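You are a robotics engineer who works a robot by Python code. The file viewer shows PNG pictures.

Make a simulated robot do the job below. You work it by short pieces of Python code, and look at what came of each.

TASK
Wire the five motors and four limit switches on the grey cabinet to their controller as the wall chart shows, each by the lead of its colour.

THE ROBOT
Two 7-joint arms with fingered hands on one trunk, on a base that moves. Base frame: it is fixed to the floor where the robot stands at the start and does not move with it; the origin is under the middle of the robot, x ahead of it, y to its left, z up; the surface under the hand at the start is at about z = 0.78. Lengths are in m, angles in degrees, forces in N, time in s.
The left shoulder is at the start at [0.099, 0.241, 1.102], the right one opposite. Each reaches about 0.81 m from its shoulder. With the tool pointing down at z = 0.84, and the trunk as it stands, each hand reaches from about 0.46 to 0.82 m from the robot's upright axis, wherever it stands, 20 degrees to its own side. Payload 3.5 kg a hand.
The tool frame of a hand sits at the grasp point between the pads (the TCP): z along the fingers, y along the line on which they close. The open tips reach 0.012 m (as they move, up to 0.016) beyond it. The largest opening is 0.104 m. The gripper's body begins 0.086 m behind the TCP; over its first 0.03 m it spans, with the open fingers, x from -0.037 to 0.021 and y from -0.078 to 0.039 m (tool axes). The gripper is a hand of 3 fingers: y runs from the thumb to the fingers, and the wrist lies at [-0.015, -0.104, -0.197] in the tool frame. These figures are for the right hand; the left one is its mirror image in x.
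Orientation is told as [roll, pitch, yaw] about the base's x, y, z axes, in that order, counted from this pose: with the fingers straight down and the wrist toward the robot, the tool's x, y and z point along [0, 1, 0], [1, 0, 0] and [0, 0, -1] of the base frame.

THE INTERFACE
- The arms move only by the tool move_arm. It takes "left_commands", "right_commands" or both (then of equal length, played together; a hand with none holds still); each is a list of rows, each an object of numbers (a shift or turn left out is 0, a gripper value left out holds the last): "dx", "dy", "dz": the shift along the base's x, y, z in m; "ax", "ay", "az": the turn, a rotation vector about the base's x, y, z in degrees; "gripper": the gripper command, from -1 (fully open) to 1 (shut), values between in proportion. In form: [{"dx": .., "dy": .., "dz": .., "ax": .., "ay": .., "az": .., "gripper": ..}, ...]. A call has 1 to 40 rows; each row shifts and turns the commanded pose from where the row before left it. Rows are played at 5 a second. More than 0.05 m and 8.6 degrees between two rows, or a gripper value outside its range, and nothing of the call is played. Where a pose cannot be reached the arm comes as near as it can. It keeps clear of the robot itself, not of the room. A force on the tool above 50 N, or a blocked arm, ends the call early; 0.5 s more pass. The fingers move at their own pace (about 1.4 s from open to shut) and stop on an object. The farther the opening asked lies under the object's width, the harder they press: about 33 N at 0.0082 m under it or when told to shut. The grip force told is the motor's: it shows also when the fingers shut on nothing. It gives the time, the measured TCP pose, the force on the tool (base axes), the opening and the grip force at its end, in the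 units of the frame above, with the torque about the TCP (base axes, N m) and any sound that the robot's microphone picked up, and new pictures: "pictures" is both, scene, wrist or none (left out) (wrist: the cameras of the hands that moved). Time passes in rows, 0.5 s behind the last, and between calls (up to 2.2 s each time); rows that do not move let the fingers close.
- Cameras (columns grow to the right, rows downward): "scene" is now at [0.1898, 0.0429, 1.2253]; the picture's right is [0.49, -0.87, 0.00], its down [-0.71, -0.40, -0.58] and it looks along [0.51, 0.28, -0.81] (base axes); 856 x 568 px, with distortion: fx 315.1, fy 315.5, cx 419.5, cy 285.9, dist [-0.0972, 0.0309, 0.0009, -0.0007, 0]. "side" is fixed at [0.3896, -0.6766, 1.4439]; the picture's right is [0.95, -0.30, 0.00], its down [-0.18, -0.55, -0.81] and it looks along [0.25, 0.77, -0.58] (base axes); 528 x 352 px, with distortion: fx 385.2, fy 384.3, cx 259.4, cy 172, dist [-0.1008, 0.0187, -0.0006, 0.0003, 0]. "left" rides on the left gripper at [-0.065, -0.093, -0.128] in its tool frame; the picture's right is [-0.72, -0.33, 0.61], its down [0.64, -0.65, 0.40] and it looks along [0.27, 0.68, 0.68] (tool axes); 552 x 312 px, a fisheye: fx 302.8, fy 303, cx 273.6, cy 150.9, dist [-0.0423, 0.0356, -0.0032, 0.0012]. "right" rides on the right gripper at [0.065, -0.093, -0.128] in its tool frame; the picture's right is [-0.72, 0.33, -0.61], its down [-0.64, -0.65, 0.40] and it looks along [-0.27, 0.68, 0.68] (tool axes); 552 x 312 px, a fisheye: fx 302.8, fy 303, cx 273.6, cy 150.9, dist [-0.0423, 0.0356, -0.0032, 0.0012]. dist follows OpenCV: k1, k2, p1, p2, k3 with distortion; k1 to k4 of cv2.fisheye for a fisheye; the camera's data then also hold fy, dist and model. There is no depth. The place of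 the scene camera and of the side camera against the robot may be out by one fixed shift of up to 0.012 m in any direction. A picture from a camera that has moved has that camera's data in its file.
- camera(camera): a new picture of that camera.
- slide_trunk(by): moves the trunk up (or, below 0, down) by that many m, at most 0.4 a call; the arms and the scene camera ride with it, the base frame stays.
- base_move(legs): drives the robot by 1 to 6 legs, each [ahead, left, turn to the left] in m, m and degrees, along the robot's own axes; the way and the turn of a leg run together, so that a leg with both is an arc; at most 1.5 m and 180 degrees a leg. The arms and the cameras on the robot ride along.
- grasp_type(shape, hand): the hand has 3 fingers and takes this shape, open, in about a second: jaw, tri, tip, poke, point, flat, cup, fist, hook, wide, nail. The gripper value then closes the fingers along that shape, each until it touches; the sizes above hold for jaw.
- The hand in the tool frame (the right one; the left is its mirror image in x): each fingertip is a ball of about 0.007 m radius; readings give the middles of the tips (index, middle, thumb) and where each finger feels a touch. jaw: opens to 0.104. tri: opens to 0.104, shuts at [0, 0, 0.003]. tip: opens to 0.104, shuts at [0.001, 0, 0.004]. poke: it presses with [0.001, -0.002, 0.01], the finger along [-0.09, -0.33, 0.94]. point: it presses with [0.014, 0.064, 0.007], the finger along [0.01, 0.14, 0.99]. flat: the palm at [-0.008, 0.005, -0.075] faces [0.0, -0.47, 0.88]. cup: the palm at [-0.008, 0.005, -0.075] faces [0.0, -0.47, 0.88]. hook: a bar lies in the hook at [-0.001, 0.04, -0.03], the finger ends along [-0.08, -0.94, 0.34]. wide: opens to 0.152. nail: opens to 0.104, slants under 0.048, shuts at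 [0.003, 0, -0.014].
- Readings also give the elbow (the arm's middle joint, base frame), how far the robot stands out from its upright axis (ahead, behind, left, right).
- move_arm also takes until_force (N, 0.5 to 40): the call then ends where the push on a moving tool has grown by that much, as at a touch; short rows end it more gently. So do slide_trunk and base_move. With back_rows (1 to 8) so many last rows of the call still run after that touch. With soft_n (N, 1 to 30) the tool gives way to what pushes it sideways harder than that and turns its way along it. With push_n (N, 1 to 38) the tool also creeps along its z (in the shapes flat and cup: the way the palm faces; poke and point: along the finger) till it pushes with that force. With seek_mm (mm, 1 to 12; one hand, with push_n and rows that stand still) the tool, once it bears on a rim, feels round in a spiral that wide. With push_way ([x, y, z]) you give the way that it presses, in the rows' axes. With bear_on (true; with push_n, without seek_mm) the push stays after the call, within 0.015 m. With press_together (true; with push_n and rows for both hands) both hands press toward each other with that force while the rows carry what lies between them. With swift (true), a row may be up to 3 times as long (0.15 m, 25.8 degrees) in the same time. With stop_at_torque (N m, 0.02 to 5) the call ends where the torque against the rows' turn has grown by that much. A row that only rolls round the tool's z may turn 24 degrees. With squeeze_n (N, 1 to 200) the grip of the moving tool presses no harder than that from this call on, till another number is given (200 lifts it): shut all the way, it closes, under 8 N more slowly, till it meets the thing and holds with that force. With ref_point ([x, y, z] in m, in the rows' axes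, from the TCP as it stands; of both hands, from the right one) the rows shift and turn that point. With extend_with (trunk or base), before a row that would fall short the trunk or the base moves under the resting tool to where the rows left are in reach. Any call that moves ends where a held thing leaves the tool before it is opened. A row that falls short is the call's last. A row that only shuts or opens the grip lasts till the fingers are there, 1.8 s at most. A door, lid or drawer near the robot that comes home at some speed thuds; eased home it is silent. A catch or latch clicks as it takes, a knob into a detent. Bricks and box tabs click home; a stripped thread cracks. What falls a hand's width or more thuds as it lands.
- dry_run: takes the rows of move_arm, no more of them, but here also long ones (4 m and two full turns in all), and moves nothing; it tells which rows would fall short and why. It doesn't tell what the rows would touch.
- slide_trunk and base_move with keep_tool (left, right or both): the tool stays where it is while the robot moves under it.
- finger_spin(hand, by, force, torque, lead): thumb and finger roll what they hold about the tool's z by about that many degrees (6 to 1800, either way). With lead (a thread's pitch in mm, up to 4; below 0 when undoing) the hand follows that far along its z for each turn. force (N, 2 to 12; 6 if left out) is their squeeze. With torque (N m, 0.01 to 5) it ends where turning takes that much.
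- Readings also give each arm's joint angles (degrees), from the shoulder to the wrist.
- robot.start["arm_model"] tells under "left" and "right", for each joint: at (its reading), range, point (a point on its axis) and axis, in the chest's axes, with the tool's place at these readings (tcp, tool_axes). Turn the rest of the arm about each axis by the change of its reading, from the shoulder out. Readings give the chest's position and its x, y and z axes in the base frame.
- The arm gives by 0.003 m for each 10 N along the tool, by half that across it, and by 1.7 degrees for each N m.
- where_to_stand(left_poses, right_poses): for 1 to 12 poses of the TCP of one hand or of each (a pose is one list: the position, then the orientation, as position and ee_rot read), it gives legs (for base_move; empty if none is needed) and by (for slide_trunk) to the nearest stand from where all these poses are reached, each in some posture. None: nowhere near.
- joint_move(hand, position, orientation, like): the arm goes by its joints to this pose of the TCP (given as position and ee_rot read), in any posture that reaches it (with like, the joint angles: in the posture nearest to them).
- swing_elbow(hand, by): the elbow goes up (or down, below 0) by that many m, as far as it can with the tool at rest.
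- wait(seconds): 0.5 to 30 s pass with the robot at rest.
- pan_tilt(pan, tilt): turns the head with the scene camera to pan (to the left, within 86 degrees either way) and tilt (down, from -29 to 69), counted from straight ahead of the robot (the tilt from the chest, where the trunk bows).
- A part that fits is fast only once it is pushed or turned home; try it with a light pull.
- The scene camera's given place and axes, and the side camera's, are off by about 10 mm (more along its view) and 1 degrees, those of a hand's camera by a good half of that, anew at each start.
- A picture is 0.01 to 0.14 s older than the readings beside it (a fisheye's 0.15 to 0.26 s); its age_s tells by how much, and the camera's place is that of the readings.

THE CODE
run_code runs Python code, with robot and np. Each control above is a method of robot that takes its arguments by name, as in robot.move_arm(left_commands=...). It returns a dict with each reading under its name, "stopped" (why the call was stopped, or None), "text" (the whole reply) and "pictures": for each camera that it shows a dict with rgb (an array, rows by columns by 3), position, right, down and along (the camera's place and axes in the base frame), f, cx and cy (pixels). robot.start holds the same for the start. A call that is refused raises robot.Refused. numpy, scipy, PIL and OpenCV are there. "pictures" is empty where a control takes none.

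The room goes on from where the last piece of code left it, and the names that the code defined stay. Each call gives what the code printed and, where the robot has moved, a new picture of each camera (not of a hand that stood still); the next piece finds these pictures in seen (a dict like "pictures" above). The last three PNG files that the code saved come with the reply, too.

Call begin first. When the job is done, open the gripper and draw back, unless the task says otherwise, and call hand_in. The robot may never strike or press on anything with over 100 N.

Request:
begin()

```text
The code runs in /workdir/runs/start0.
time_s: 0.0
left_position: [0.3217, 0.4924, 1.1055]
left_ee_rot: [0.0, 0.0, 0.1]
left_contact_force: [-0.8, 0.5, 0.5]
left_torque: [0.03, 0.0, 0.04]
left_finger_gap: 0.1035
left_grasp_force: 0.1
left_shape: jaw
left_fingertips: [[-0.0059, 0.0581, 0.003], [0.0109, 0.0591, 0.0039], [0.0004, -0.0592, 0.0016]]
left_joint angles: [-6.0, 76.0, 80.8, 116.4, 93.7, -115.2, 13.9]
left_elbow: [0.0885, 0.5393, 1.0582]
right_position: [0.406, 0.0578, 1.1007]
right_ee_rot: [0.0, -0.1, 0.0]
right_contact_force: [0.4, -0.1, -0.2]
right_torque: [-0.01, 0.03, 0.02]
right_finger_gap: 0.1035
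right_grasp_force: 0.1
right_shape: jaw
right_fingertips: [[0.006, 0.0583, 0.0033], [-0.0116, 0.0587, 0.0038], [0.0005, -0.0589, 0.002]]
right_joint angles: [122.8, -0.2, -67.8, 104.9, 77.9, -115.2, 99.0]
right_elbow: [0.3762, -0.2112, 1.215]
trunk travel left (down, up): [-0.2, 0.554]
robot x, y, heading: [-0.0001, 0.0008, 0.3]
stands out: [0.482, 0.24, 0.597, 0.302]
chest position: [0.0799, 0.0012, 1.1055]
chest axes: [[0.9752, 0.0, -0.2213], [0.0, 1.0, 0.0], [0.2213, 0.0, 0.9752]]
head pan, tilt: [29.1, 54.6]
at 0 s; pictures: scene, right, left, side
```

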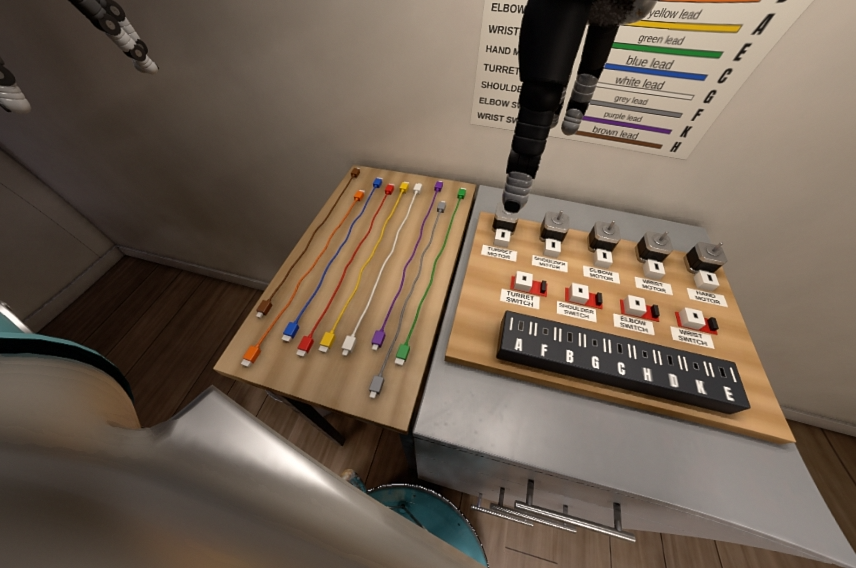

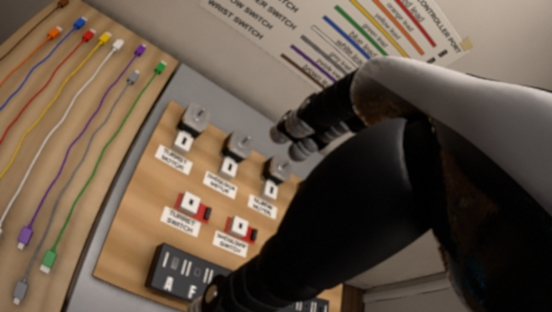

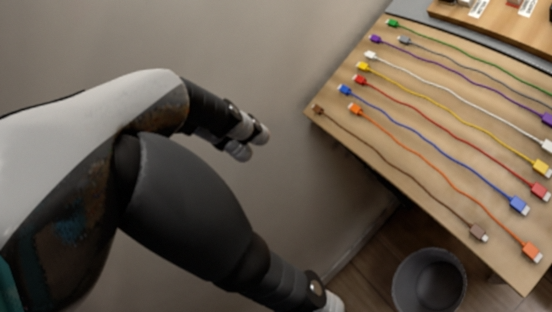

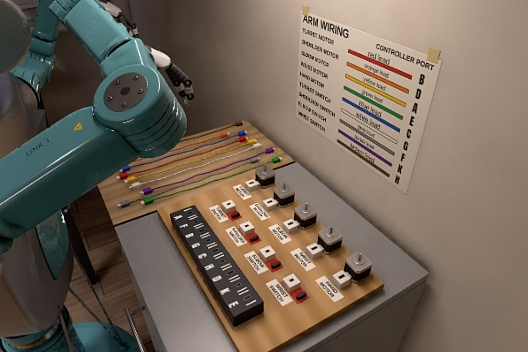

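```python
import numpy as np, cv2, os, json
from PIL import Image
print(os.getcwd())
s=robot.start
for k,v in s.items():
    if k not in('pictures','text'): print(k, v)
for k,p in s['pictures'].items():
    print(k,{a:b for a,b in p.items() if a!='rgb'}, p['rgb'].shape)
def save(img,name,scale=2,box=None):
    if box is not None:
        x0,y0,x1,y1=box; img=img[y0:y1,x0:x1]
    im=cv2.resize(img,None,fx=scale,fy=scale,interpolation=cv2.INTER_CUBIC)
    Image.fromarray(im).save(name)
save(s['pictures']['side']['rgb'],'a.png',5,(280,0,460,200))
save(s['pictures']['scene']['rgb'],'b.png',4,(440,170,800,450))
save(s['pictures']['scene']['rgb'],'c.png',4,(200,150,490,420))
print([m for m in dir(robot) if not m.startswith('_')])
```

```text
/workdir/runs/start0
stopped None
time_s 0.0
left_position [0.3217, 0.4924, 1.1055]
left_ee_rot [0.0, 0.0, 0.1]
left_contact_force [-0.8, 0.5, 0.5]
left_torque [0.03, 0.0, 0.04]
left_finger_gap 0.1035
left_grasp_force 0.1
left_shape jaw
left_fingertips [[-0.0059, 0.0581, 0.003], [0.0109, 0.0591, 0.0039], [0.0004, -0.0592, 0.0016]]
left_joint angles [-6.0, 76.0, 80.8, 116.4, 93.7, -115.2, 13.9]
left_elbow [0.0885, 0.5393, 1.0582]
right_position [0.406, 0.0578, 1.1007]
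right_ee_rot [0.0, -0.1, 0.0]
right_contact_force [0.4, -0.1, -0.2]
right_torque [-0.01, 0.03, 0.02]
right_finger_gap 0.1035
right_grasp_force 0.1
right_shape jaw
right_fingertips [[0.006, 0.0583, 0.0033], [-0.0116, 0.0587, 0.0038], [0.0005, -0.0589, 0.002]]
right_joint angles [122.8, -0.2, -67.8, 104.9, 77.9, -115.2, 99.0]
right_elbow [0.3762, -0.2112, 1.215]
trunk travel left (down, up) [-0.2, 0.554]
robot x, y, heading [-0.0001, 0.0008, 0.3]
stands out [0.482, 0.24, 0.597, 0.302]
chest position [0.0799, 0.0012, 1.1055]
chest axes [[0.9752, 0.0, -0.2213], [0.0, 1.0, 0.0], [0.2213, 0.0, 0.9752]]
head pan, tilt [29.1, 54.6]
arm_model {'left': {'at': [-5.97, 75.97, 80.82, 116.42, 93.73, -115.17, 13.89], 'range': [[-66.0, 170.0], [-23.0, 147.0], [-147.0, 147.0], [2.0, 144.0], [-164.0, 164.0], [-115.0, 115.0], [-172.0, 172.0]], 'point': [[0.02, 0.1735, 0.0], [0.02, 0.2405, 0.0], [0.0177, 0.3283, -0.0218], [0.0198, 0.54, -0.0458], [0.0441, 0.5487, 0.0442], [0.09, 0.5075, 0.2231], [0.132, 0.5075, 0.1876]], 'axis': [[0.0, -1.0, 0.0], [0.9946, 0.0, -0.104], [0.0252, -0.9702, 0.2412], [0.9657, -0.0387, -0.2566], [-0.2425, 0.2173, -0.9455], [-0.155, -0.9707, -0.1834], [-0.7636, -0.0001, 0.6456]], 'slides': [False, False, False, False, False, False, False], 'tcp': [0.2355, 0.4924, 0.0539], 'tool_axes': [[0.0, 1.0, 0.0001], [0.9752, 0.0, 0.2213], [0.2213, 0.0001, -0.9752]]}, 'right': {'at': [122.79, -0.17, -67.8, 104.88, 77.93, -115.16, 99.0], 'range': [[-66.0, 170.0], [-23.0, 147.0], [-147.0, 147.0], [2.0, 144.0], [-164.0, 164.0], [-115.0, 115.0], [-172.0, 172.0]], 'point': [[0.02, -0.1735, 0.0], [0.02, -0.2405, 0.0], [0.0961, -0.2402, 0.049], [0.2676, -0.213, 0.1724], [0.2524, -0.1265, 0.2046], [0.1736, 0.0428, 0.2362], [0.2156, 0.0428, 0.2006]], 'axis': [[0.0, -1.0, 0.0], [0.5416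, 0.0, -0.8406], [0.8406, 0.003, 0.5416], [-0.5005, -0.3779, 0.7789], [-0.4159, 0.894, 0.1665], [0.6378, 0.1562, 0.7542], [0.7636, -0.0001, -0.6457]], 'slides': [False, False, False, False, False, False, False], 'tcp': [0.3191, 0.0579, 0.0669], 'tool_axes': [[0.0002, 1.0, 0.0], [0.9752, -0.0002, 0.2212], [0.2212, 0.0, -0.9752]]}}
scene {'position': array([0.1898, 0.0429, 1.2253]), 'right': array([ 0.4863, -0.8738,  0.    ]), 'down': array([-0.712 , -0.3963, -0.5797]), 'along': array([ 0.5065,  0.2819, -0.8149]), 'f': 315.1, 'cx': 419.5, 'cy': 285.9, 'fy': 315.5, 'dist': array([-0.0972,  0.0309,  0.0009, -0.0007,  0.    ]), 'model': 'radial', 'age_s': 0.04} (568, 856, 3)
right {'position': array([0.3127, 0.1217, 1.2302]), 'right': array([ 0.3257, -0.719 ,  0.6139]), 'down': array([-0.6538, -0.6403, -0.4031]), 'along': array([ 0.683 , -0.27  , -0.6786]), 'f': 302.8, 'cx': 273.6, 'cy': 150.9, 'fy': 303.0, 'dist': array([-0.0423,  0.0356, -0.0032,  0.0012]), 'model': 'fisheye', 'age_s': 0.253} (312, 552, 3)
left {'position': array([0.2301, 0.4268, 1.2349]), 'right': array([-0.3269, -0.7191, -0.6133]), 'down': array([-0.6525,  0.6412, -0.404 ]), 'along': array([ 0.6837,  0.2681, -0.6787]), 'f': 302.8, 'cx': 273.6, 'cy': 150.9, 'fy': 303.0, 'dist': array([-0.0423,  0.0356, -0.0032,  0.0012]), 'model': 'fisheye', 'age_s': 0.217} (312, 552, 3)
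side {'position': array([ 0.3896, -0.6766,  1.4439]), 'right': array([ 0.9525, -0.3044,  0.    ]), 'down': array([-0.1772, -0.5546, -0.813 ]), 'along': array([ 0.2475,  0.7744, -0.5823]), 'f': 385.2, 'cx': 259.4, 'cy': 172.0, 'fy': 384.3, 'dist': array([-0.1008,  0.0187, -0.0006,  0.0003,  0.    ]), 'model': 'radial', 'age_s': 0.085} (352, 528, 3)
['Refused', 'start']
at 0 s; pictures: a.png, b.png, c.png
```

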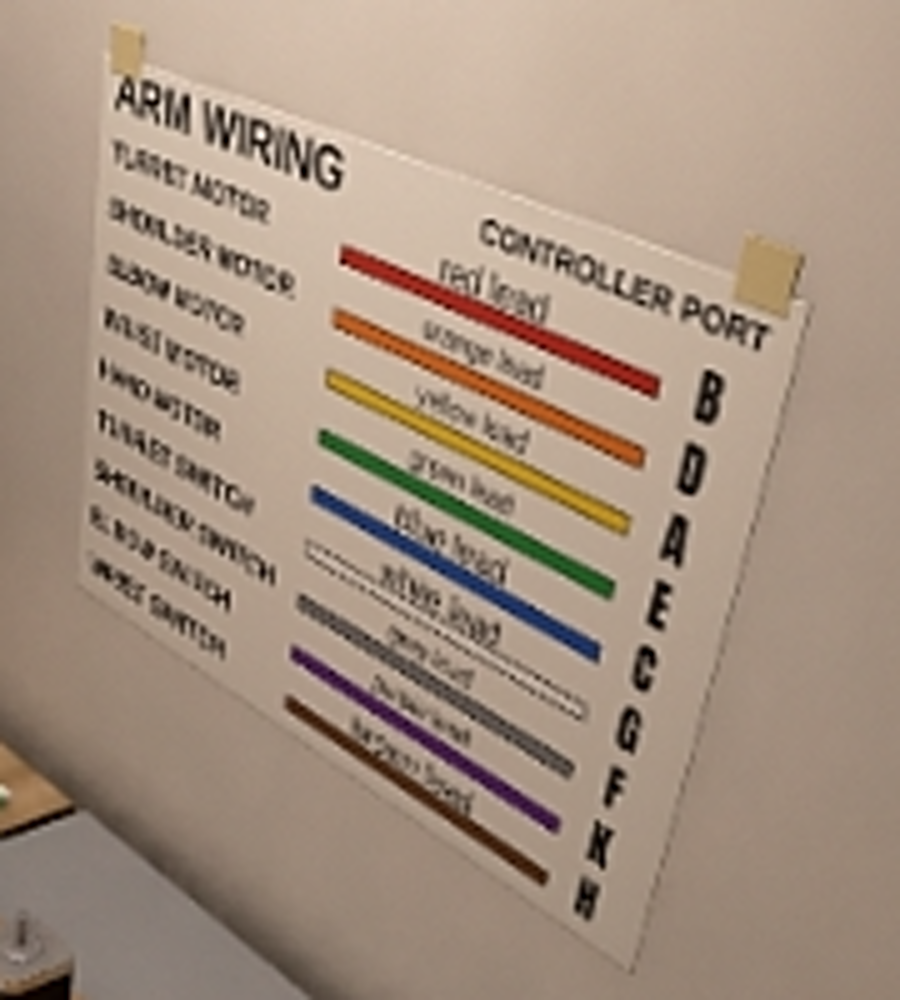

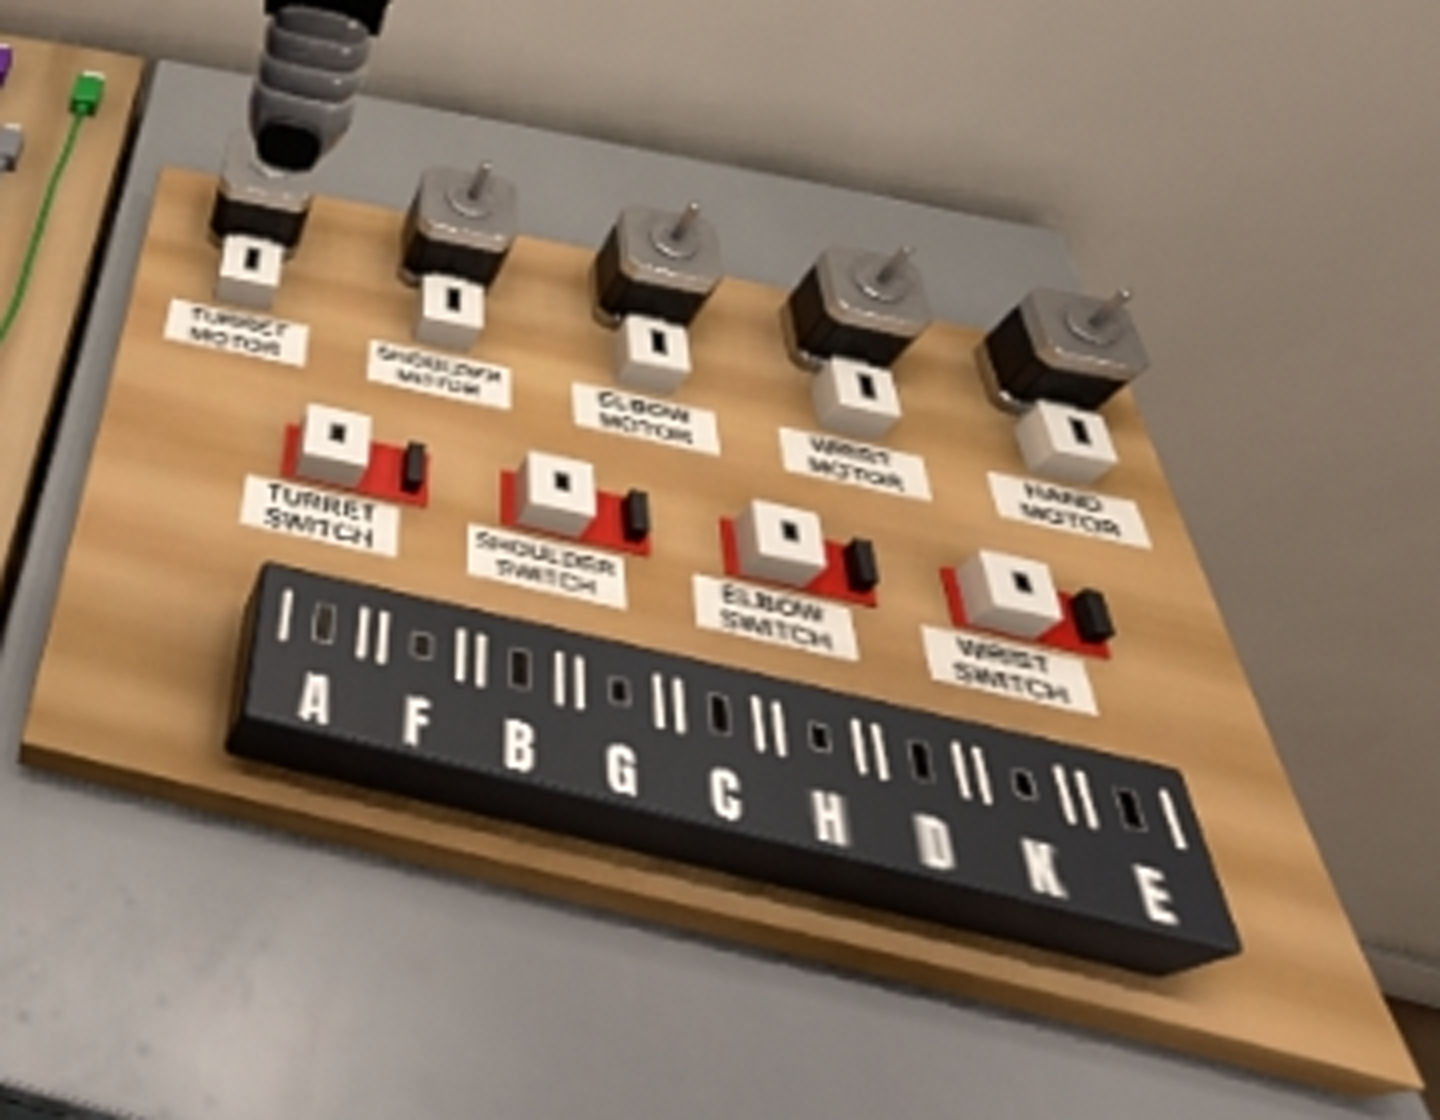

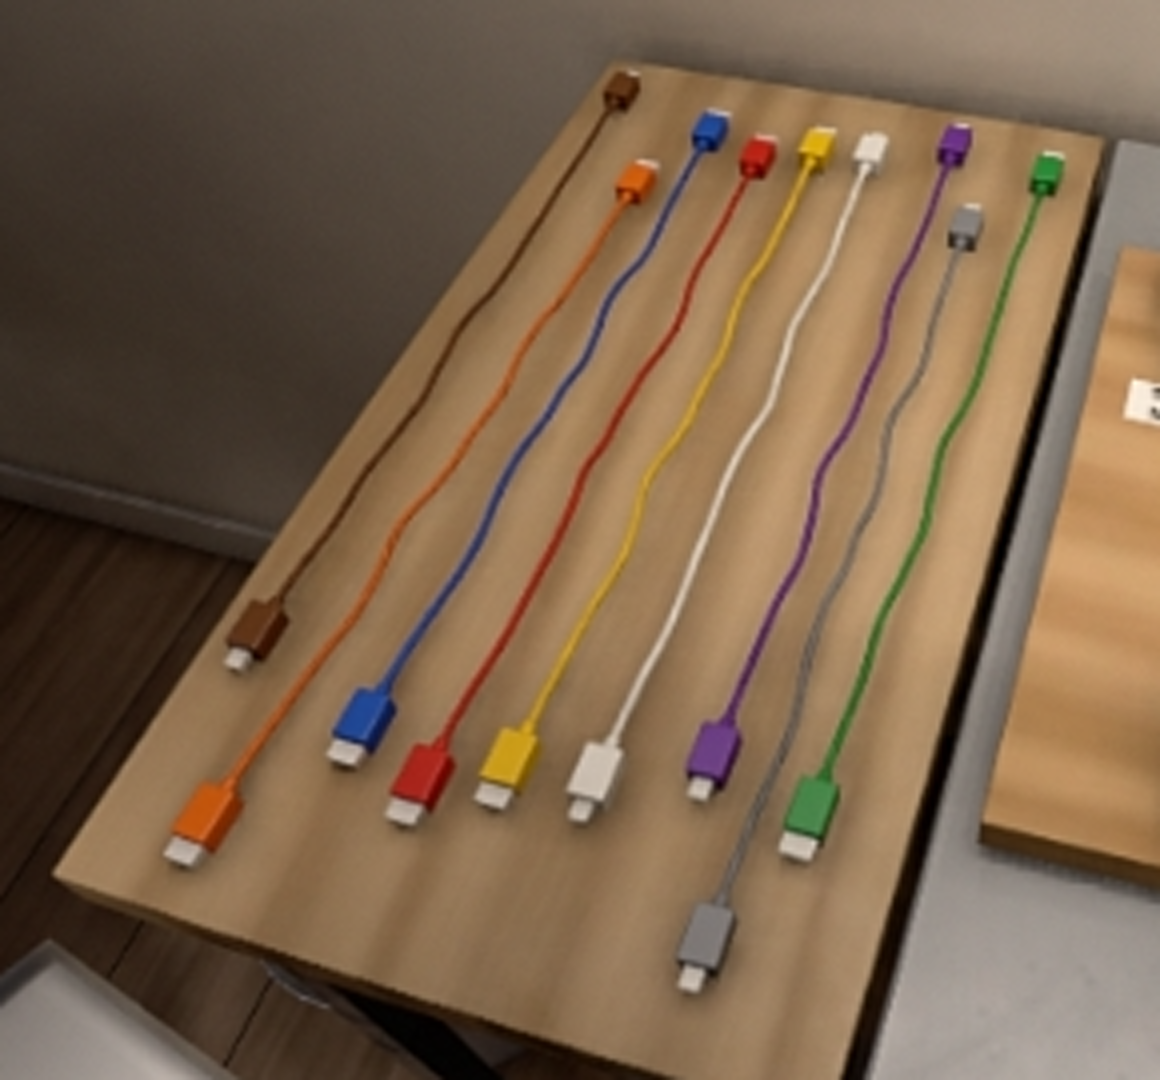

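```python
import time
from scipy.spatial.transform import Rotation as Rot
np.set_printoptions(precision=4,suppress=True,linewidth=160)
def Kof(p): return np.array([[p['f'],0,p['cx']],[0,p['fy'],p['cy']],[0,0,1.]])
def Rof(p): return np.array([p['right'],p['down'],p['along']]).T
def ray(p,uv):
    uv=np.array(uv,float).reshape(-1,1,2)
    if p['model']=='fisheye':
        n=cv2.fisheye.undistortPoints(uv,Kof(p),np.array(p['dist'],float).reshape(4,1))
    else:
        n=cv2.undistortPointsIter(uv,Kof(p),np.array(p['dist'],float),None,None,(3,50,1e-10)) if hasattr(cv2,'undistortPointsIter') else cv2.undistortPoints(uv,Kof(p),np.array(p['dist'],float))
    n=n.reshape(-1,2); d=np.c_[n,np.ones(len(n))]@Rof(p).T
    return d/np.linalg.norm(d,axis=1,keepdims=True)
def proj(p,X):
    X=np.array(X,float).reshape(-1,3); c=(X-p['position'])@Rof(p)
    if p['model']=='fisheye':
        r=np.hypot(c[:,0],c[:,1]); th=np.arctan2(r,c[:,2]); k=p['dist']
        td=th*(1+k[0]*th**2+k[1]*th**4+k[2]*th**6+k[3]*th**8)
        x=c[:,0]/np.maximum(r,1e-12)*td; y=c[:,1]/np.maximum(r,1e-12)*td
    else:
        a=c[:,0]/c[:,2]; b=c[:,1]/c[:,2]; r2=a*a+b*b; k1,k2,p1,p2,k3=p['dist']
        f=1+k1*r2+k2*r2**2+k3*r2**3
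        x=a*f+2*p1*a*b+p2*(r2+2*a*a); y=b*f+p1*(r2+2*b*b)+2*p2*a*b
    return np.c_[p['f']*x+p['cx'],p['fy']*y+p['cy']]
def onz(p,uv,z):
    d=ray(p,uv); t=(z-p['position'][2])/d[:,2]
    return p['position']+d*t[:,None]
def tri(obs):
    A=np.zeros((3,3));b=np.zeros(3)
    for p,uv in obs:
        d=ray(p,uv)[0]; M=np.eye(3)-np.outer(d,d); A+=M; b+=M@p['position']
    X=np.linalg.solve(A,b)
    return X,[np.round(proj(p,X)[0]-uv,1) for p,uv in obs]
P0=robot.start['pictures']
sc=P0['scene']
for n,uv in dict(tbl_fl=(214,369),tbl_bl=(353,166),tbl_br=(475,184),tbl_fr=(408,433),cab_fl=(413,432),cab_bl=(480,185),cab_br=(703,226),orange_n=(251,353),brown_n=(264,307),green_n=(402,352),grey_n=(376,384),green_f=(461,193),brown_f=(355,173)).items():
    print(n,onz(sc,uv,0.78))
for n,uv in dict(b_fl=(445,356),b_bl=(480,212),b_fr=(795,441)).items():
    print(n,onz(sc,uv,0.795))
for n,uv in dict(A=(521,326),E=(722,372),tm=(503,235),hm=(710,278),ts=(524,278),ws=(695,315)).items():
    print(n,onz(sc,uv,0.82))
def topview(p,z,x0,x1,y0,y1,res=0.0005):
    xs=np.arange(x1,x0,-res); ys=np.arange(y1,y0,-res)
    Xg,Yg=np.meshgrid(xs,ys,indexing='ij')
    uv=proj(p,np.c_[Xg.ravel(),Yg.ravel(),np.full(Xg.size,z)]).reshape(Xg.shape+(2,)).astype(np.float32)
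    return cv2.remap(p['rgb'],uv[...,0],uv[...,1],cv2.INTER_CUBIC)
Image.fromarray(topview(sc,0.78,0.15,0.8,-0.45,0.6,0.0007)).save('a.png')
```

```text
tbl_fl [[0.1808 0.3938 0.78  ]]
tbl_bl [[0.701  0.5129 0.78  ]]
tbl_br [[0.7788 0.225  0.78  ]]
tbl_fr [[0.2511 0.0943 0.78  ]]
cab_fl [[0.2554 0.0892 0.78  ]]
cab_bl [[0.7811 0.2136 0.78  ]]
cab_br [[ 0.9069 -0.2643  0.78  ]]
orange_n [[0.2291 0.3627 0.78  ]]
brown_n [[0.3006 0.4055 0.78  ]]
green_n [[0.3465 0.1604 0.78  ]]
grey_n [[0.2859 0.1676 0.78  ]]
green_f [[0.7328 0.2394 0.78  ]]
brown_f [[0.6798 0.4912 0.78  ]]
b_fl [[0.3662 0.0986 0.795 ]]
b_bl [[0.6782 0.1738 0.795 ]]
b_fr [[ 0.48  -0.361  0.795]]
A [[0.4512 0.0183 0.82  ]]
E [[ 0.5197 -0.2612  0.82  ]]
tm [[0.6133 0.1062 0.82  ]]
hm [[ 0.7008 -0.2469  0.82  ]]
ts [[0.5382 0.0423 0.82  ]]
ws [[ 0.6042 -0.2234  0.82  ]]
at 0 s; pictures: a.png
```

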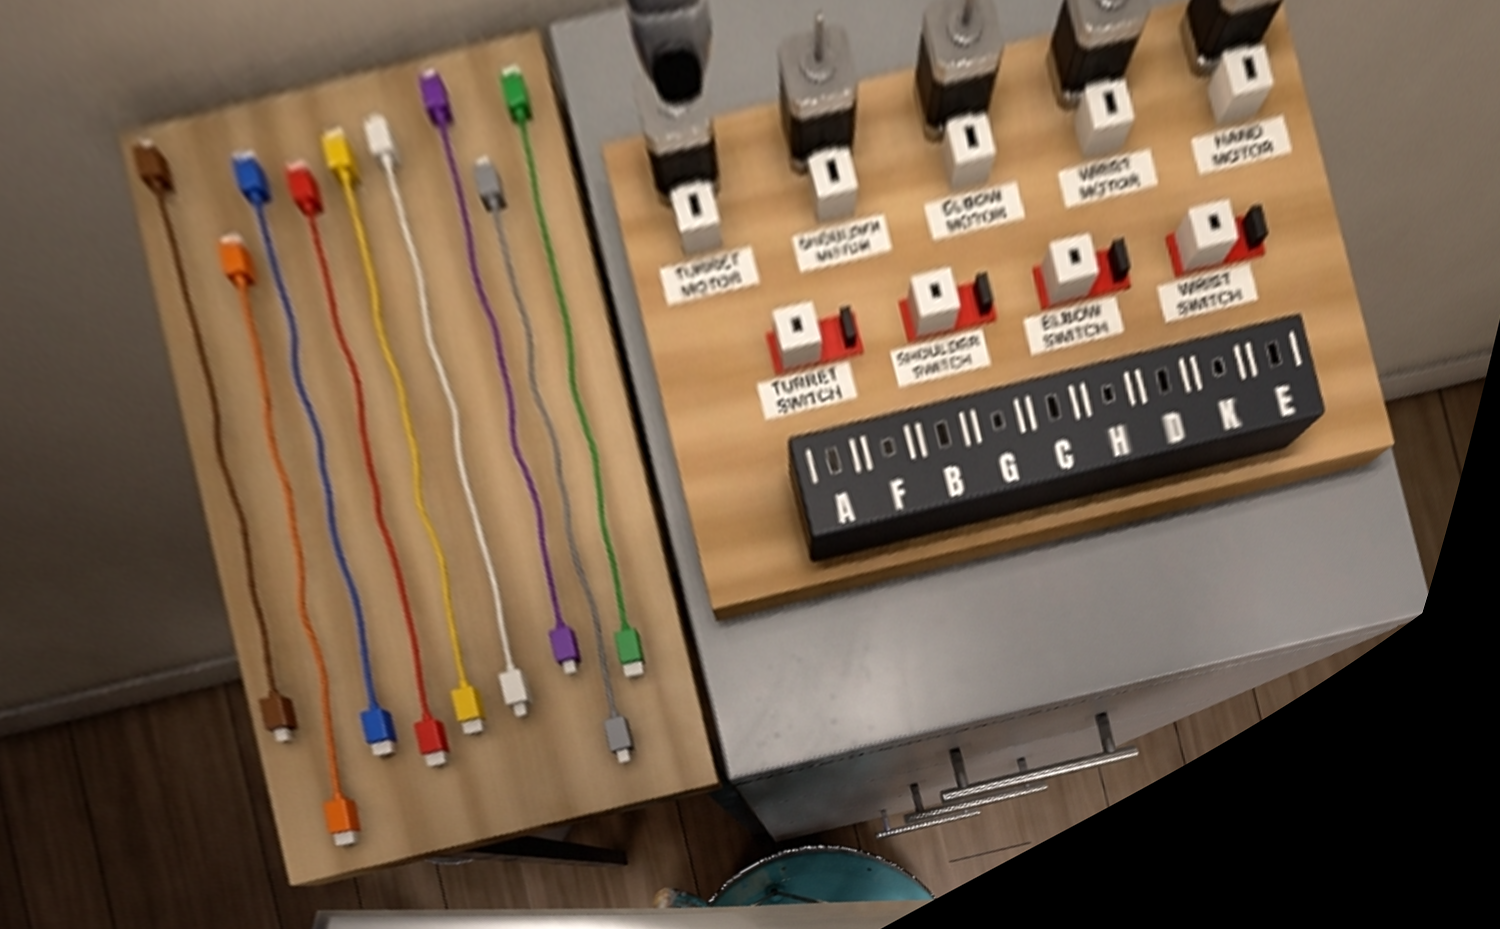

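```python
looks={}
for nm,(pa,ti) in dict(chart=(0,15),left=(80,45),right=(-75,50)).items():
    r=robot.pan_tilt(pan=pa,tilt=ti); looks[nm]=r['pictures']['scene']
    Image.fromarray(looks[nm]['rgb']).save(nm+'.png')
print(r['text'])
r=robot.pan_tilt(pan=10,tilt=55)
```

```text
time_s: 6.2
left_position: [0.3217, 0.4924, 1.1055]
left_ee_rot: [0.0, 0.0, 0.1]
left_contact_force: [-0.8, -0.4, 0.2]
left_torque: [0.0, -0.01, 0.02]
left_finger_gap: 0.1035
left_grasp_force: 0.1
left_shape: jaw
left_fingertips: [[-0.0059, 0.0581, 0.003], [0.0109, 0.0591, 0.0039], [0.0004, -0.0592, 0.0016]]
left_joint angles: [-6.0, 76.0, 80.8, 116.4, 93.7, -115.2, 13.9]
left_elbow: [0.0885, 0.5393, 1.0582]
right_position: [0.406, 0.0578, 1.1007]
right_ee_rot: [0.0, -0.1, 0.0]
right_contact_force: [-0.7, 0.0, -0.6]
right_torque: [0.0, -0.01, -0.01]
right_finger_gap: 0.1035
right_grasp_force: 0.0
right_shape: jaw
right_fingertips: [[0.006, 0.0583, 0.0033], [-0.0116, 0.0587, 0.0038], [0.0005, -0.0589, 0.002]]
right_joint angles: [122.8, -0.2, -67.8, 104.9, 77.9, -115.2, 99.0]
right_elbow: [0.3762, -0.2112, 1.215]
trunk travel left (down, up): [-0.2, 0.554]
robot x, y, heading: [-0.0001, 0.0008, 0.3]
stands out: [0.482, 0.24, 0.597, 0.302]
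chest position: [0.0799, 0.0012, 1.1055]
chest axes: [[0.9752, 0.0, -0.2213], [0.0, 1.0, 0.0], [0.2213, 0.0, 0.9752]]
head pan, tilt: [-75.0, 50.0]
at 8 s; pictures: scene, side, chart.png, left.png, right.png
```

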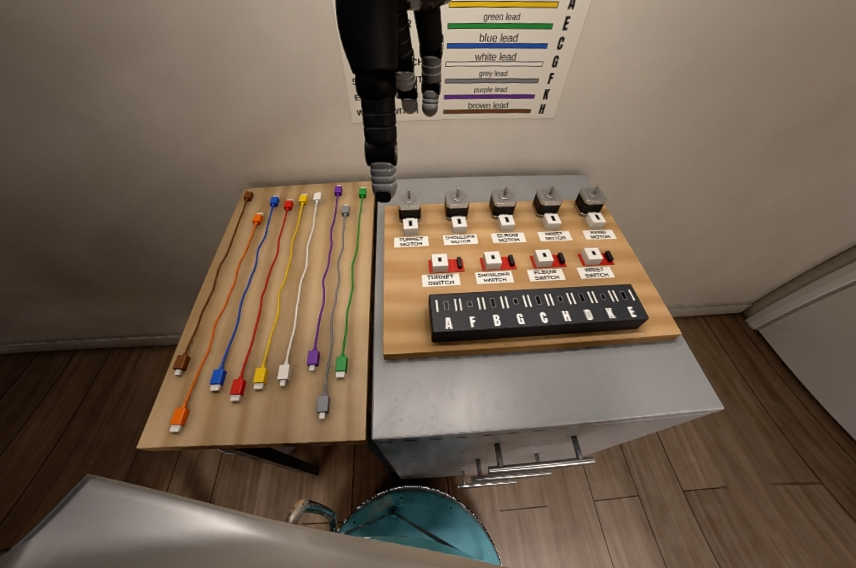

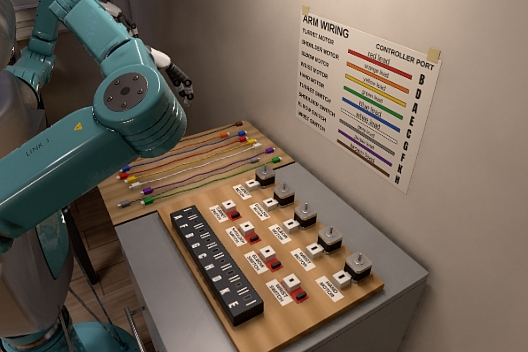

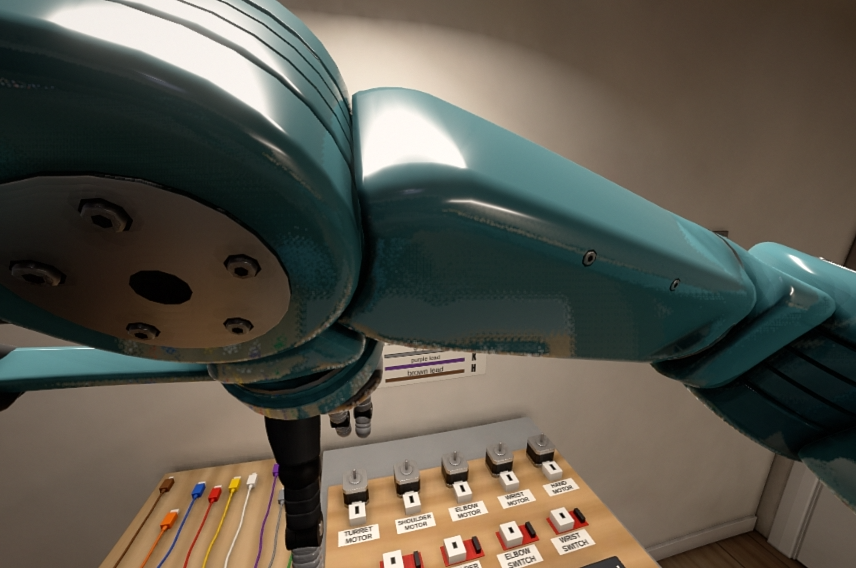

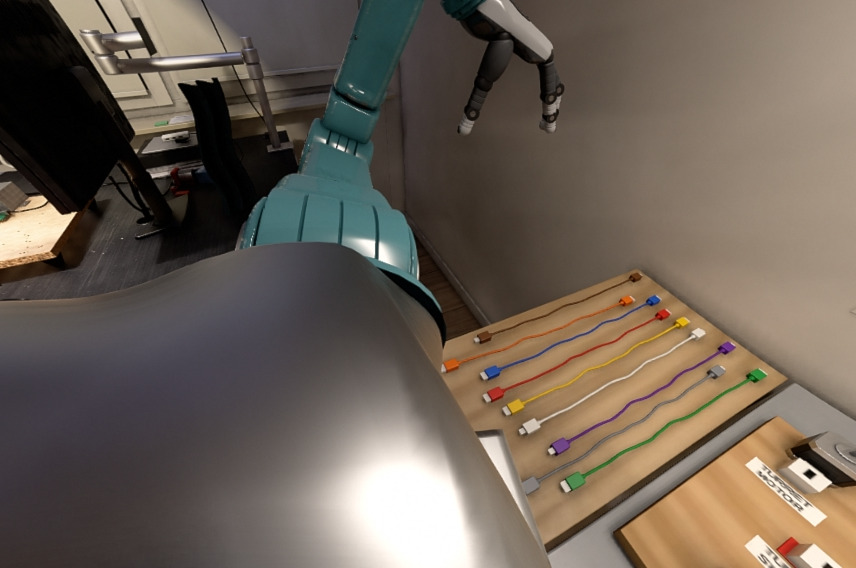

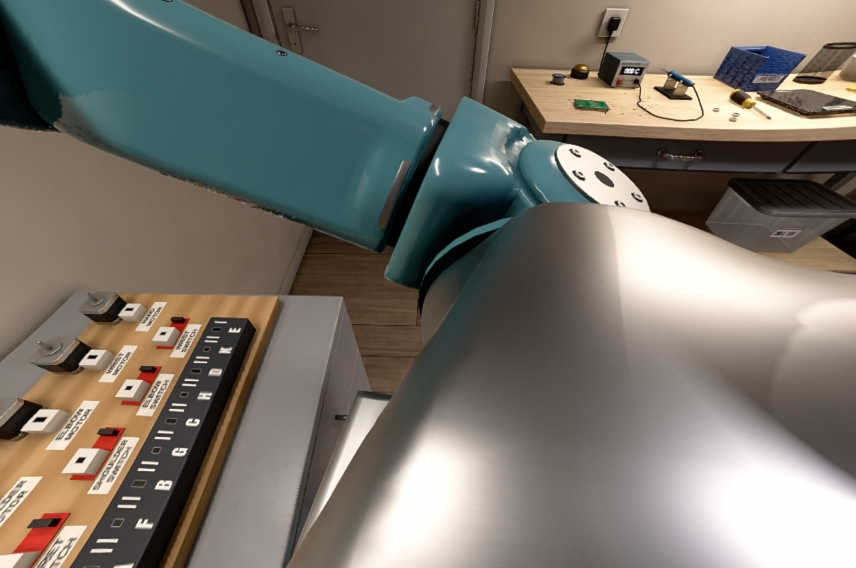

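```python
R0=np.array([[0,1,0],[1,0,0],[0,0,-1.]]).T
def rpy2R(e): return Rot.from_euler('xyz',e,degrees=True).as_matrix()@R0
def R2rpy(R): return Rot.from_matrix(R@R0.T).as_euler('xyz',degrees=True)
AM=robot.start['arm_model']
MOD={}
for h in('left','right'):
    m=AM[h]; ax=np.array(m['axis'],float); ax/=np.linalg.norm(ax,axis=1,keepdims=True)
    Rt=np.array(m['tool_axes'],float).T; U_,_,V_=np.linalg.svd(Rt); Rt=U_@V_
    MOD[h]=dict(at=np.radians(m['at']),ax=ax,pt=np.array(m['point'],float),tcp=np.array(m['tcp'],float),R=Rt,lo=np.radians(np.array(m['range'])[:,0]),hi=np.radians(np.array(m['range'])[:,1]))
def rod(a,t):
    K=np.array([[0,-a[2],a[1]],[a[2],0,-a[0]],[-a[1],a[0],0]]); return np.eye(3)+np.sin(t)*K+(1-np.cos(t))*K@K
def fk(h,q,chest):
    m=MOD[h]; R=chest[1].copy(); t=chest[0].copy(); pts=[];axs=[]
    for i in range(7):
        pts.append(R@m['pt'][i]+t); axs.append(R@m['ax'][i])
        Ri=rod(m['ax'][i],q[i]-m['at'][i]); t=t+R@(m['pt'][i]-Ri@m['pt'][i]); R=R@Ri
    return R@m['tcp']+t,R@m['R'],np.array(pts),np.array(axs)
def chest_of(r): return np.array(r['chest position'],float),np.array(r['chest axes'],float).T
def pose(r,h): return np.array(r[h+'_position'],float),rpy2R(r[h+'_ee_rot'])
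def qof(r,h): return np.radians(r[h+'_joint angles'])
def chk(r):
    for h in('left','right'):
        p,R,pts,_=fk(h,qof(r,h),chest_of(r)); p2,R2=pose(r,h)
        print(h,p2,np.round(r[h+'_ee_rot'],1),'err',p-p2,np.degrees(Rot.from_matrix(R@R2.T).as_rotvec()),r[h+'_joint angles'])
    print('chest',r['chest position'],r['chest axes'][0],r['trunk travel left (down, up)'],r['robot x, y, heading'],r['stands out'])
chk(r)
TR=[]
TR.append(r)
for by in (0.1,0.1,0.1):
    r=robot.slide_trunk(by=by); print(r['stopped']); chk(r); TR.append(r)
```

```text
left [0.3217 0.4924 1.1055] [0.  0.  0.1] err [-0.0002  0.0013  0.0003] [ 0.0279  0.0728 -0.0672] [-6.0, 76.0, 80.8, 116.4, 93.7, -115.2, 13.9]
right [0.406  0.0578 1.1007] [ 0.  -0.1  0. ] err [-0.0002  0.0013 -0.0005] [-0.0383  0.0549  0.0028] [122.8, -0.2, -67.8, 104.9, 77.9, -115.2, 99.0]
chest [0.0799, 0.0012, 1.1055] [0.9752, 0.0, -0.2213] [-0.2, 0.554] [-0.0001, 0.0008, 0.3] [0.482, 0.24, 0.597, 0.302]
None
left [0.3219 0.4935 1.204 ] [ 0.  -0.3 -0.1] err [ 0.0001 -0.0018  0.0016] [0.0647 0.1371 0.0702] [12.2, 76.1, 55.2, 113.9, 87.7, -114.9, 13.5]
right [0.4058 0.0572 1.1986] [0.  0.1 0. ] err [-0.0001 -0.0007  0.0004] [-0.163   0.0939 -0.019 ] [112.9, 0.0, -67.0, 100.4, 71.4, -115.2, 91.8]
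chest [0.0453, -0.0008, 1.2079] [0.992, 0.0, -0.1261] [-0.3, 0.454] [-0.0001, 0.0008, 0.3] [0.482, 0.24, 0.599, 0.302]
None
left [0.3211 0.4925 1.3067] [ 0.  -0.2 -0.1] err [ 0.0011 -0.0017 -0.0002] [-0.0051  0.1176  0.0677] [22.9, 75.8, 39.6, 111.3, 84.4, -114.5, 13.1]
right [0.4062 0.0576 1.3006] [0.  0.1 0. ] err [ 0.0001 -0.001   0.0003] [-0.0502  0.1579 -0.009 ] [106.9, -0.5, -65.6, 96.3, 67.1, -115.1, 86.5]
chest [0.0231, -0.0015, 1.3072] [0.9981, 0.0, -0.0618] [-0.4, 0.354] [-0.0001, 0.0008, 0.3] [0.482, 0.24, 0.599, 0.302]
None
left [0.3231 0.4929 1.4051] [ 0.  -0.2 -0.1] err [-0.0012  0.0011  0.0012] [-0.0499  0.0842  0.1523] [28.2, 75.9, 31.0, 109.2, 82.8, -113.5, 12.7]
right [0.4069 0.0588 1.3999] [ 0.  -0.2 -0.1] err [-0.0005  0.0002  0.0009] [-0.0065 -0.0577  0.0485] [103.2, -1.0, -64.4, 93.9, 63.7, -115.2, 83.1]
chest [0.0086, 0.0009, 1.4047] [0.9997, 0.0, -0.0236] [-0.5, 0.254] [-0.0001, 0.0008, 0.3] [0.483, 0.24, 0.599, 0.302]
at 14 s; pictures: scene, right, left, side
```

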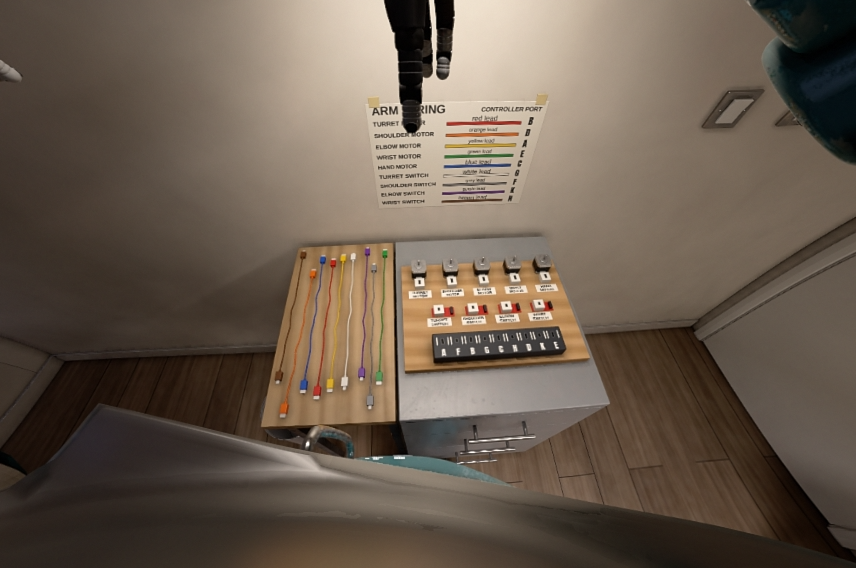

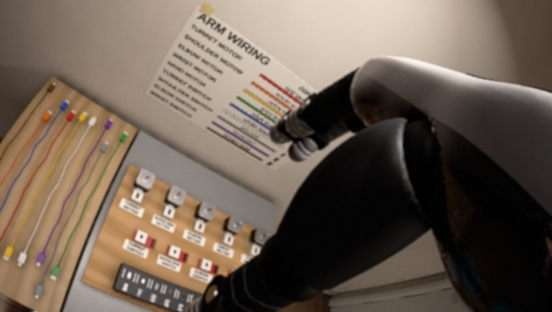

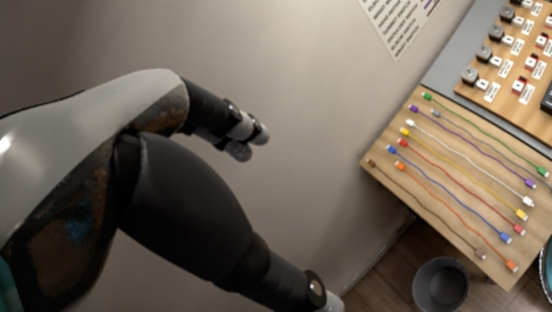

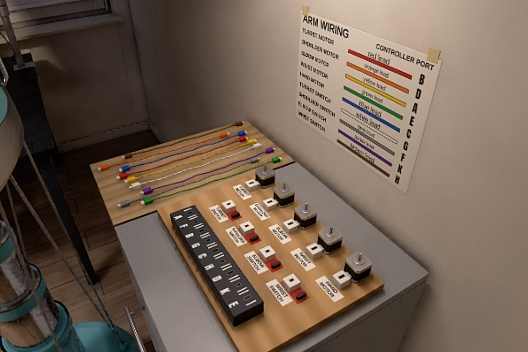

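```python
PH=seen
save(seen['scene']['rgb'],'a.png',6,(360,85,560,215))
TH=np.radians(13.7)
U=np.array([np.cos(TH),np.sin(TH),0]);V=np.array([-np.sin(TH),np.cos(TH),0]);Z=np.array([0,0,1.])
W=np.array([U,V,Z]).T
def w2b(x): return np.array(x,float)@W.T
def b2w(x): return np.array(x,float)@W
for n,uv in dict(tbl_fl=(214,369),tbl_bl=(353,166),tbl_br=(475,184),tbl_fr=(408,433),cab_fl=(413,432),cab_bl=(480,185),cab_br=(703,226),orange_n=(251,353),brown_n=(264,307),green_n=(402,352),grey_n=(376,384),green_f=(461,193),brown_f=(355,173)).items():
    print(n,b2w(onz(sc,uv,0.78)))
for n,uv in dict(A=(521,326),E=(722,372),tm=(503,235),hm=(710,278),ts=(524,278),ws=(695,315)).items():
    print(n,b2w(onz(sc,uv,0.82)))
print('tri cab_fl',tri([(sc,(413,432)),(PH['scene'],(399,421))]))
print('tri tbl_fl',tri([(sc,(214,369)),(PH['scene'],(261,426))]))
print('tri tm',tri([(sc,(503,235)),(PH['scene'],(420,281)),(PH['side'],(252,184))]))
def ik(h,p,R,chest,q0,iters=80,null=None):
    m=MOD[h]; q=np.array(q0,float); lo=m['lo']+0.02; hi=m['hi']-0.02
    for it in range(iters):
        pp,RR,pts,axs=fk(h,q,chest)
        e=np.r_[p-pp,0.3*Rot.from_matrix(R@RR.T).as_rotvec()]
        if np.linalg.norm(e)<2e-4: break
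        J=np.r_[np.cross(axs,pp-pts).T,0.3*axs.T]
        n=np.linalg.norm(e)
        if n>0.1: e=e*0.1/n
        w=np.ones(7)
        for k in range(3):
            Jw=J*w; dq=w*(Jw.T@np.linalg.solve(Jw@Jw.T+1e-4*np.eye(6),e))
            bad=((q+dq<lo)&(dq<0)|(q+dq>hi)&(dq>0))&(w>0.5)
            if not bad.any(): break
            w[bad]=0.05
        q=np.clip(q+dq,lo,hi)
    pp,RR,pts,axs=fk(h,q,chest)
    return q,np.linalg.norm(np.r_[p-pp,0.3*Rot.from_matrix(R@RR.T).as_rotvec()]),pts
_hs=np.array([t['chest position'][2] for t in TR]);_xs=np.array([t['chest position'][0] for t in TR]);_ps=np.array([np.arcsin(-t['chest axes'][0][2]) for t in TR])
def chest_at(u,v,hd,z):
    # stand in work frame (u,v, heading rel. to U in deg), chest height z
    a=TH+np.radians(hd); Rz=rod(Z,a); x=np.polyval(np.polyfit(_hs,_xs,3),z); pit=np.polyval(np.polyfit(_hs,_ps,3),z)
    return w2b([u,v,0])+Rz@np.array([x,0,z]),Rz@rod(np.array([0,1.,0]),pit)
def toolR(tip,y,back,th):
    # tip: plug's way; y: tool y; back: unit way from plug toward the hand, square to tip; th: angle between tool z and -back (deg), leaning to tip
    t=np.radians(th); z=-np.cos(t)*back+np.sin(t)*tip
    return np.array([np.cross(y,z),y,z]).T
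rng=np.random.default_rng(0)
def margin(h,q): m=MOD[h]; return np.degrees(np.min(np.r_[q-m['lo'],m['hi']-q]))
def iks(h,p,R,chest,n=12):
    m=MOD[h]; out=[]
    for i in range(n):
        q,e,pts=ik(h,p,R,chest,m['lo']+(m['hi']-m['lo'])*(0.15+0.7*rng.random(7)),50)
        if e<1e-3: out.append((margin(h,q),q,pts))
    out.sort(key=lambda a:-a[0]); return out
t0=time.time()
for stand in [(-0.1,0.1,0,1.2),(0,0.1,0,1.3),(-0.1,0.1,0,1.3)]:
    ch=chest_at(*stand); print(stand)
    for nm,h,p,R in [('R far','right',(0.76,0.06,0.787),toolR(U,V,Z,45)),('R far2','right',(0.76,0.3,0.787),toolR(U,V,Z,45)),('L far','left',(0.76,0.06,0.787),toolR(U,-V,Z,45)),
        ('L near y-V','left',(0.36,0.07,0.787),toolR(-U,-V,Z,45)),('L near y+V','left',(0.36,0.07,0.787),toolR(-U,V,Z,45)),
        ('R near y+V','right',(0.36,0.07,0.787),toolR(-U,V,Z,45)),('R near y-V','right',(0.36,0.07,0.787),toolR(-U,-V,Z,45)),
        ('R ins bodyR','right',(0.45,-0.2,0.84),toolR(-Z,U,-V,45)),('R ins bodyL','right',(0.45,-0.2,0.84),toolR(-Z,U,V,45)),
        ('L ins bodyR','left',(0.45,-0.2,0.84),toolR(-Z,U,-V,45)),('L ins bodyL','left',(0.45,-0.2,0.84),toolR(-Z,U,V,45))]:
        o=iks(h,w2b(p),R,ch,8)
        print('  ',nm,len(o),(round(o[0][0]),np.round(np.degrees(o[0][1])),b2w(o[0][2][3])) if o else '')
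print(time.time()-t0)
```

```text
tbl_fl [[0.2689 0.3398 0.78  ]]
tbl_bl [[0.8025 0.3323 0.78  ]]
tbl_br [[0.8099 0.0342 0.78  ]]
tbl_fr [[0.2663 0.0322 0.78  ]]
cab_fl [[0.2692 0.0261 0.78  ]]
cab_bl [[0.8095 0.0225 0.78  ]]
cab_br [[ 0.8185 -0.4715  0.78  ]]
orange_n [[0.3084 0.2981 0.78  ]]
brown_n [[0.3881 0.3228 0.78  ]]
green_n [[0.3746 0.0738 0.78  ]]
grey_n [[0.3174 0.0952 0.78  ]]
green_f [[0.7687 0.0591 0.78  ]]
brown_f [[0.7768 0.3162 0.78  ]]
A [[ 0.4427 -0.089   0.82  ]]
E [[ 0.443  -0.3769  0.82  ]]
tm [[ 0.621 -0.042  0.82 ]]
hm [[ 0.6224 -0.4058  0.82  ]]
ts [[ 0.5329 -0.0863  0.82  ]]
ws [[ 0.5341 -0.3601  0.82  ]]
tri cab_fl (array([0.2756, 0.1021, 0.6406]), [array([0.7, 0.6]), array([-0.6, -0.2])])
tri tbl_fl (array([0.1794, 0.3965, 0.7757]), [array([-0.3,  0.9]), array([-0. , -0.6])])
tri tm (array([0.6165, 0.1055, 0.8179]), [array([ 0.7, -0.1]), array([-0.6, -1.1]), array([-0.8,  1.1])])
(-0.1, 0.1, 0, 1.2)
   R far 0 
   R far2 0 
   L far 0 
   L near y-V 0 
   L near y+V 0 
   R near y+V 0 
   R near y-V 0 
   R ins bodyR 6 (65, array([ 27.,  44., -17.,  77.,  90., -50.,   1.]), array([ 0.0669, -0.3432,  0.9954]))
   R ins bodyL 6 (32, array([ 27.,   9., -22.,  94., -34., -83.,   2.]), array([ 0.0938, -0.1744,  0.9242]))
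   L ins bodyR 0 
   L ins bodyL 0 
(0, 0.1, 0, 1.3)
   R far 0 
   R far2 0 
   L far 0 
   L near y-V 0 
   L near y+V 0 
   R near y+V 0 
   R near y-V 0 
   R ins bodyR 7 (38, array([ 16.,  53., -39.,  76., 126., -28., -27.]), array([ 0.1065, -0.3718,  1.1131]))
   R ins bodyL 5 (23, array([  62.,   34., -110.,   94.,   10.,  -92.,   73.]), array([ 0.2664, -0.2854,  1.152 ]))
   L ins bodyR 0 
   L ins bodyL 0 
(-0.1, 0.1, 0, 1.3)
   R far 0 
   R far2 0 
   L far 0 
   L near y-V 0 
   L near y+V 0 
   R near y+V 0 
   R near y-V 0 
   R ins bodyR 7 (41, array([ 32.,  26.,  -8.,  43.,  87., -54., -27.]), array([ 0.0978, -0.2715,  1.0727]))
   R ins bodyL 7 (38, array([ 41.,  21., -61.,  69., -14., -77.,  38.]), array([ 0.1292, -0.2274,  1.0749]))
   L ins bodyR 0 
   L ins bodyL 0 
10.191410779953003
at 14 s; pictures: a.png
```

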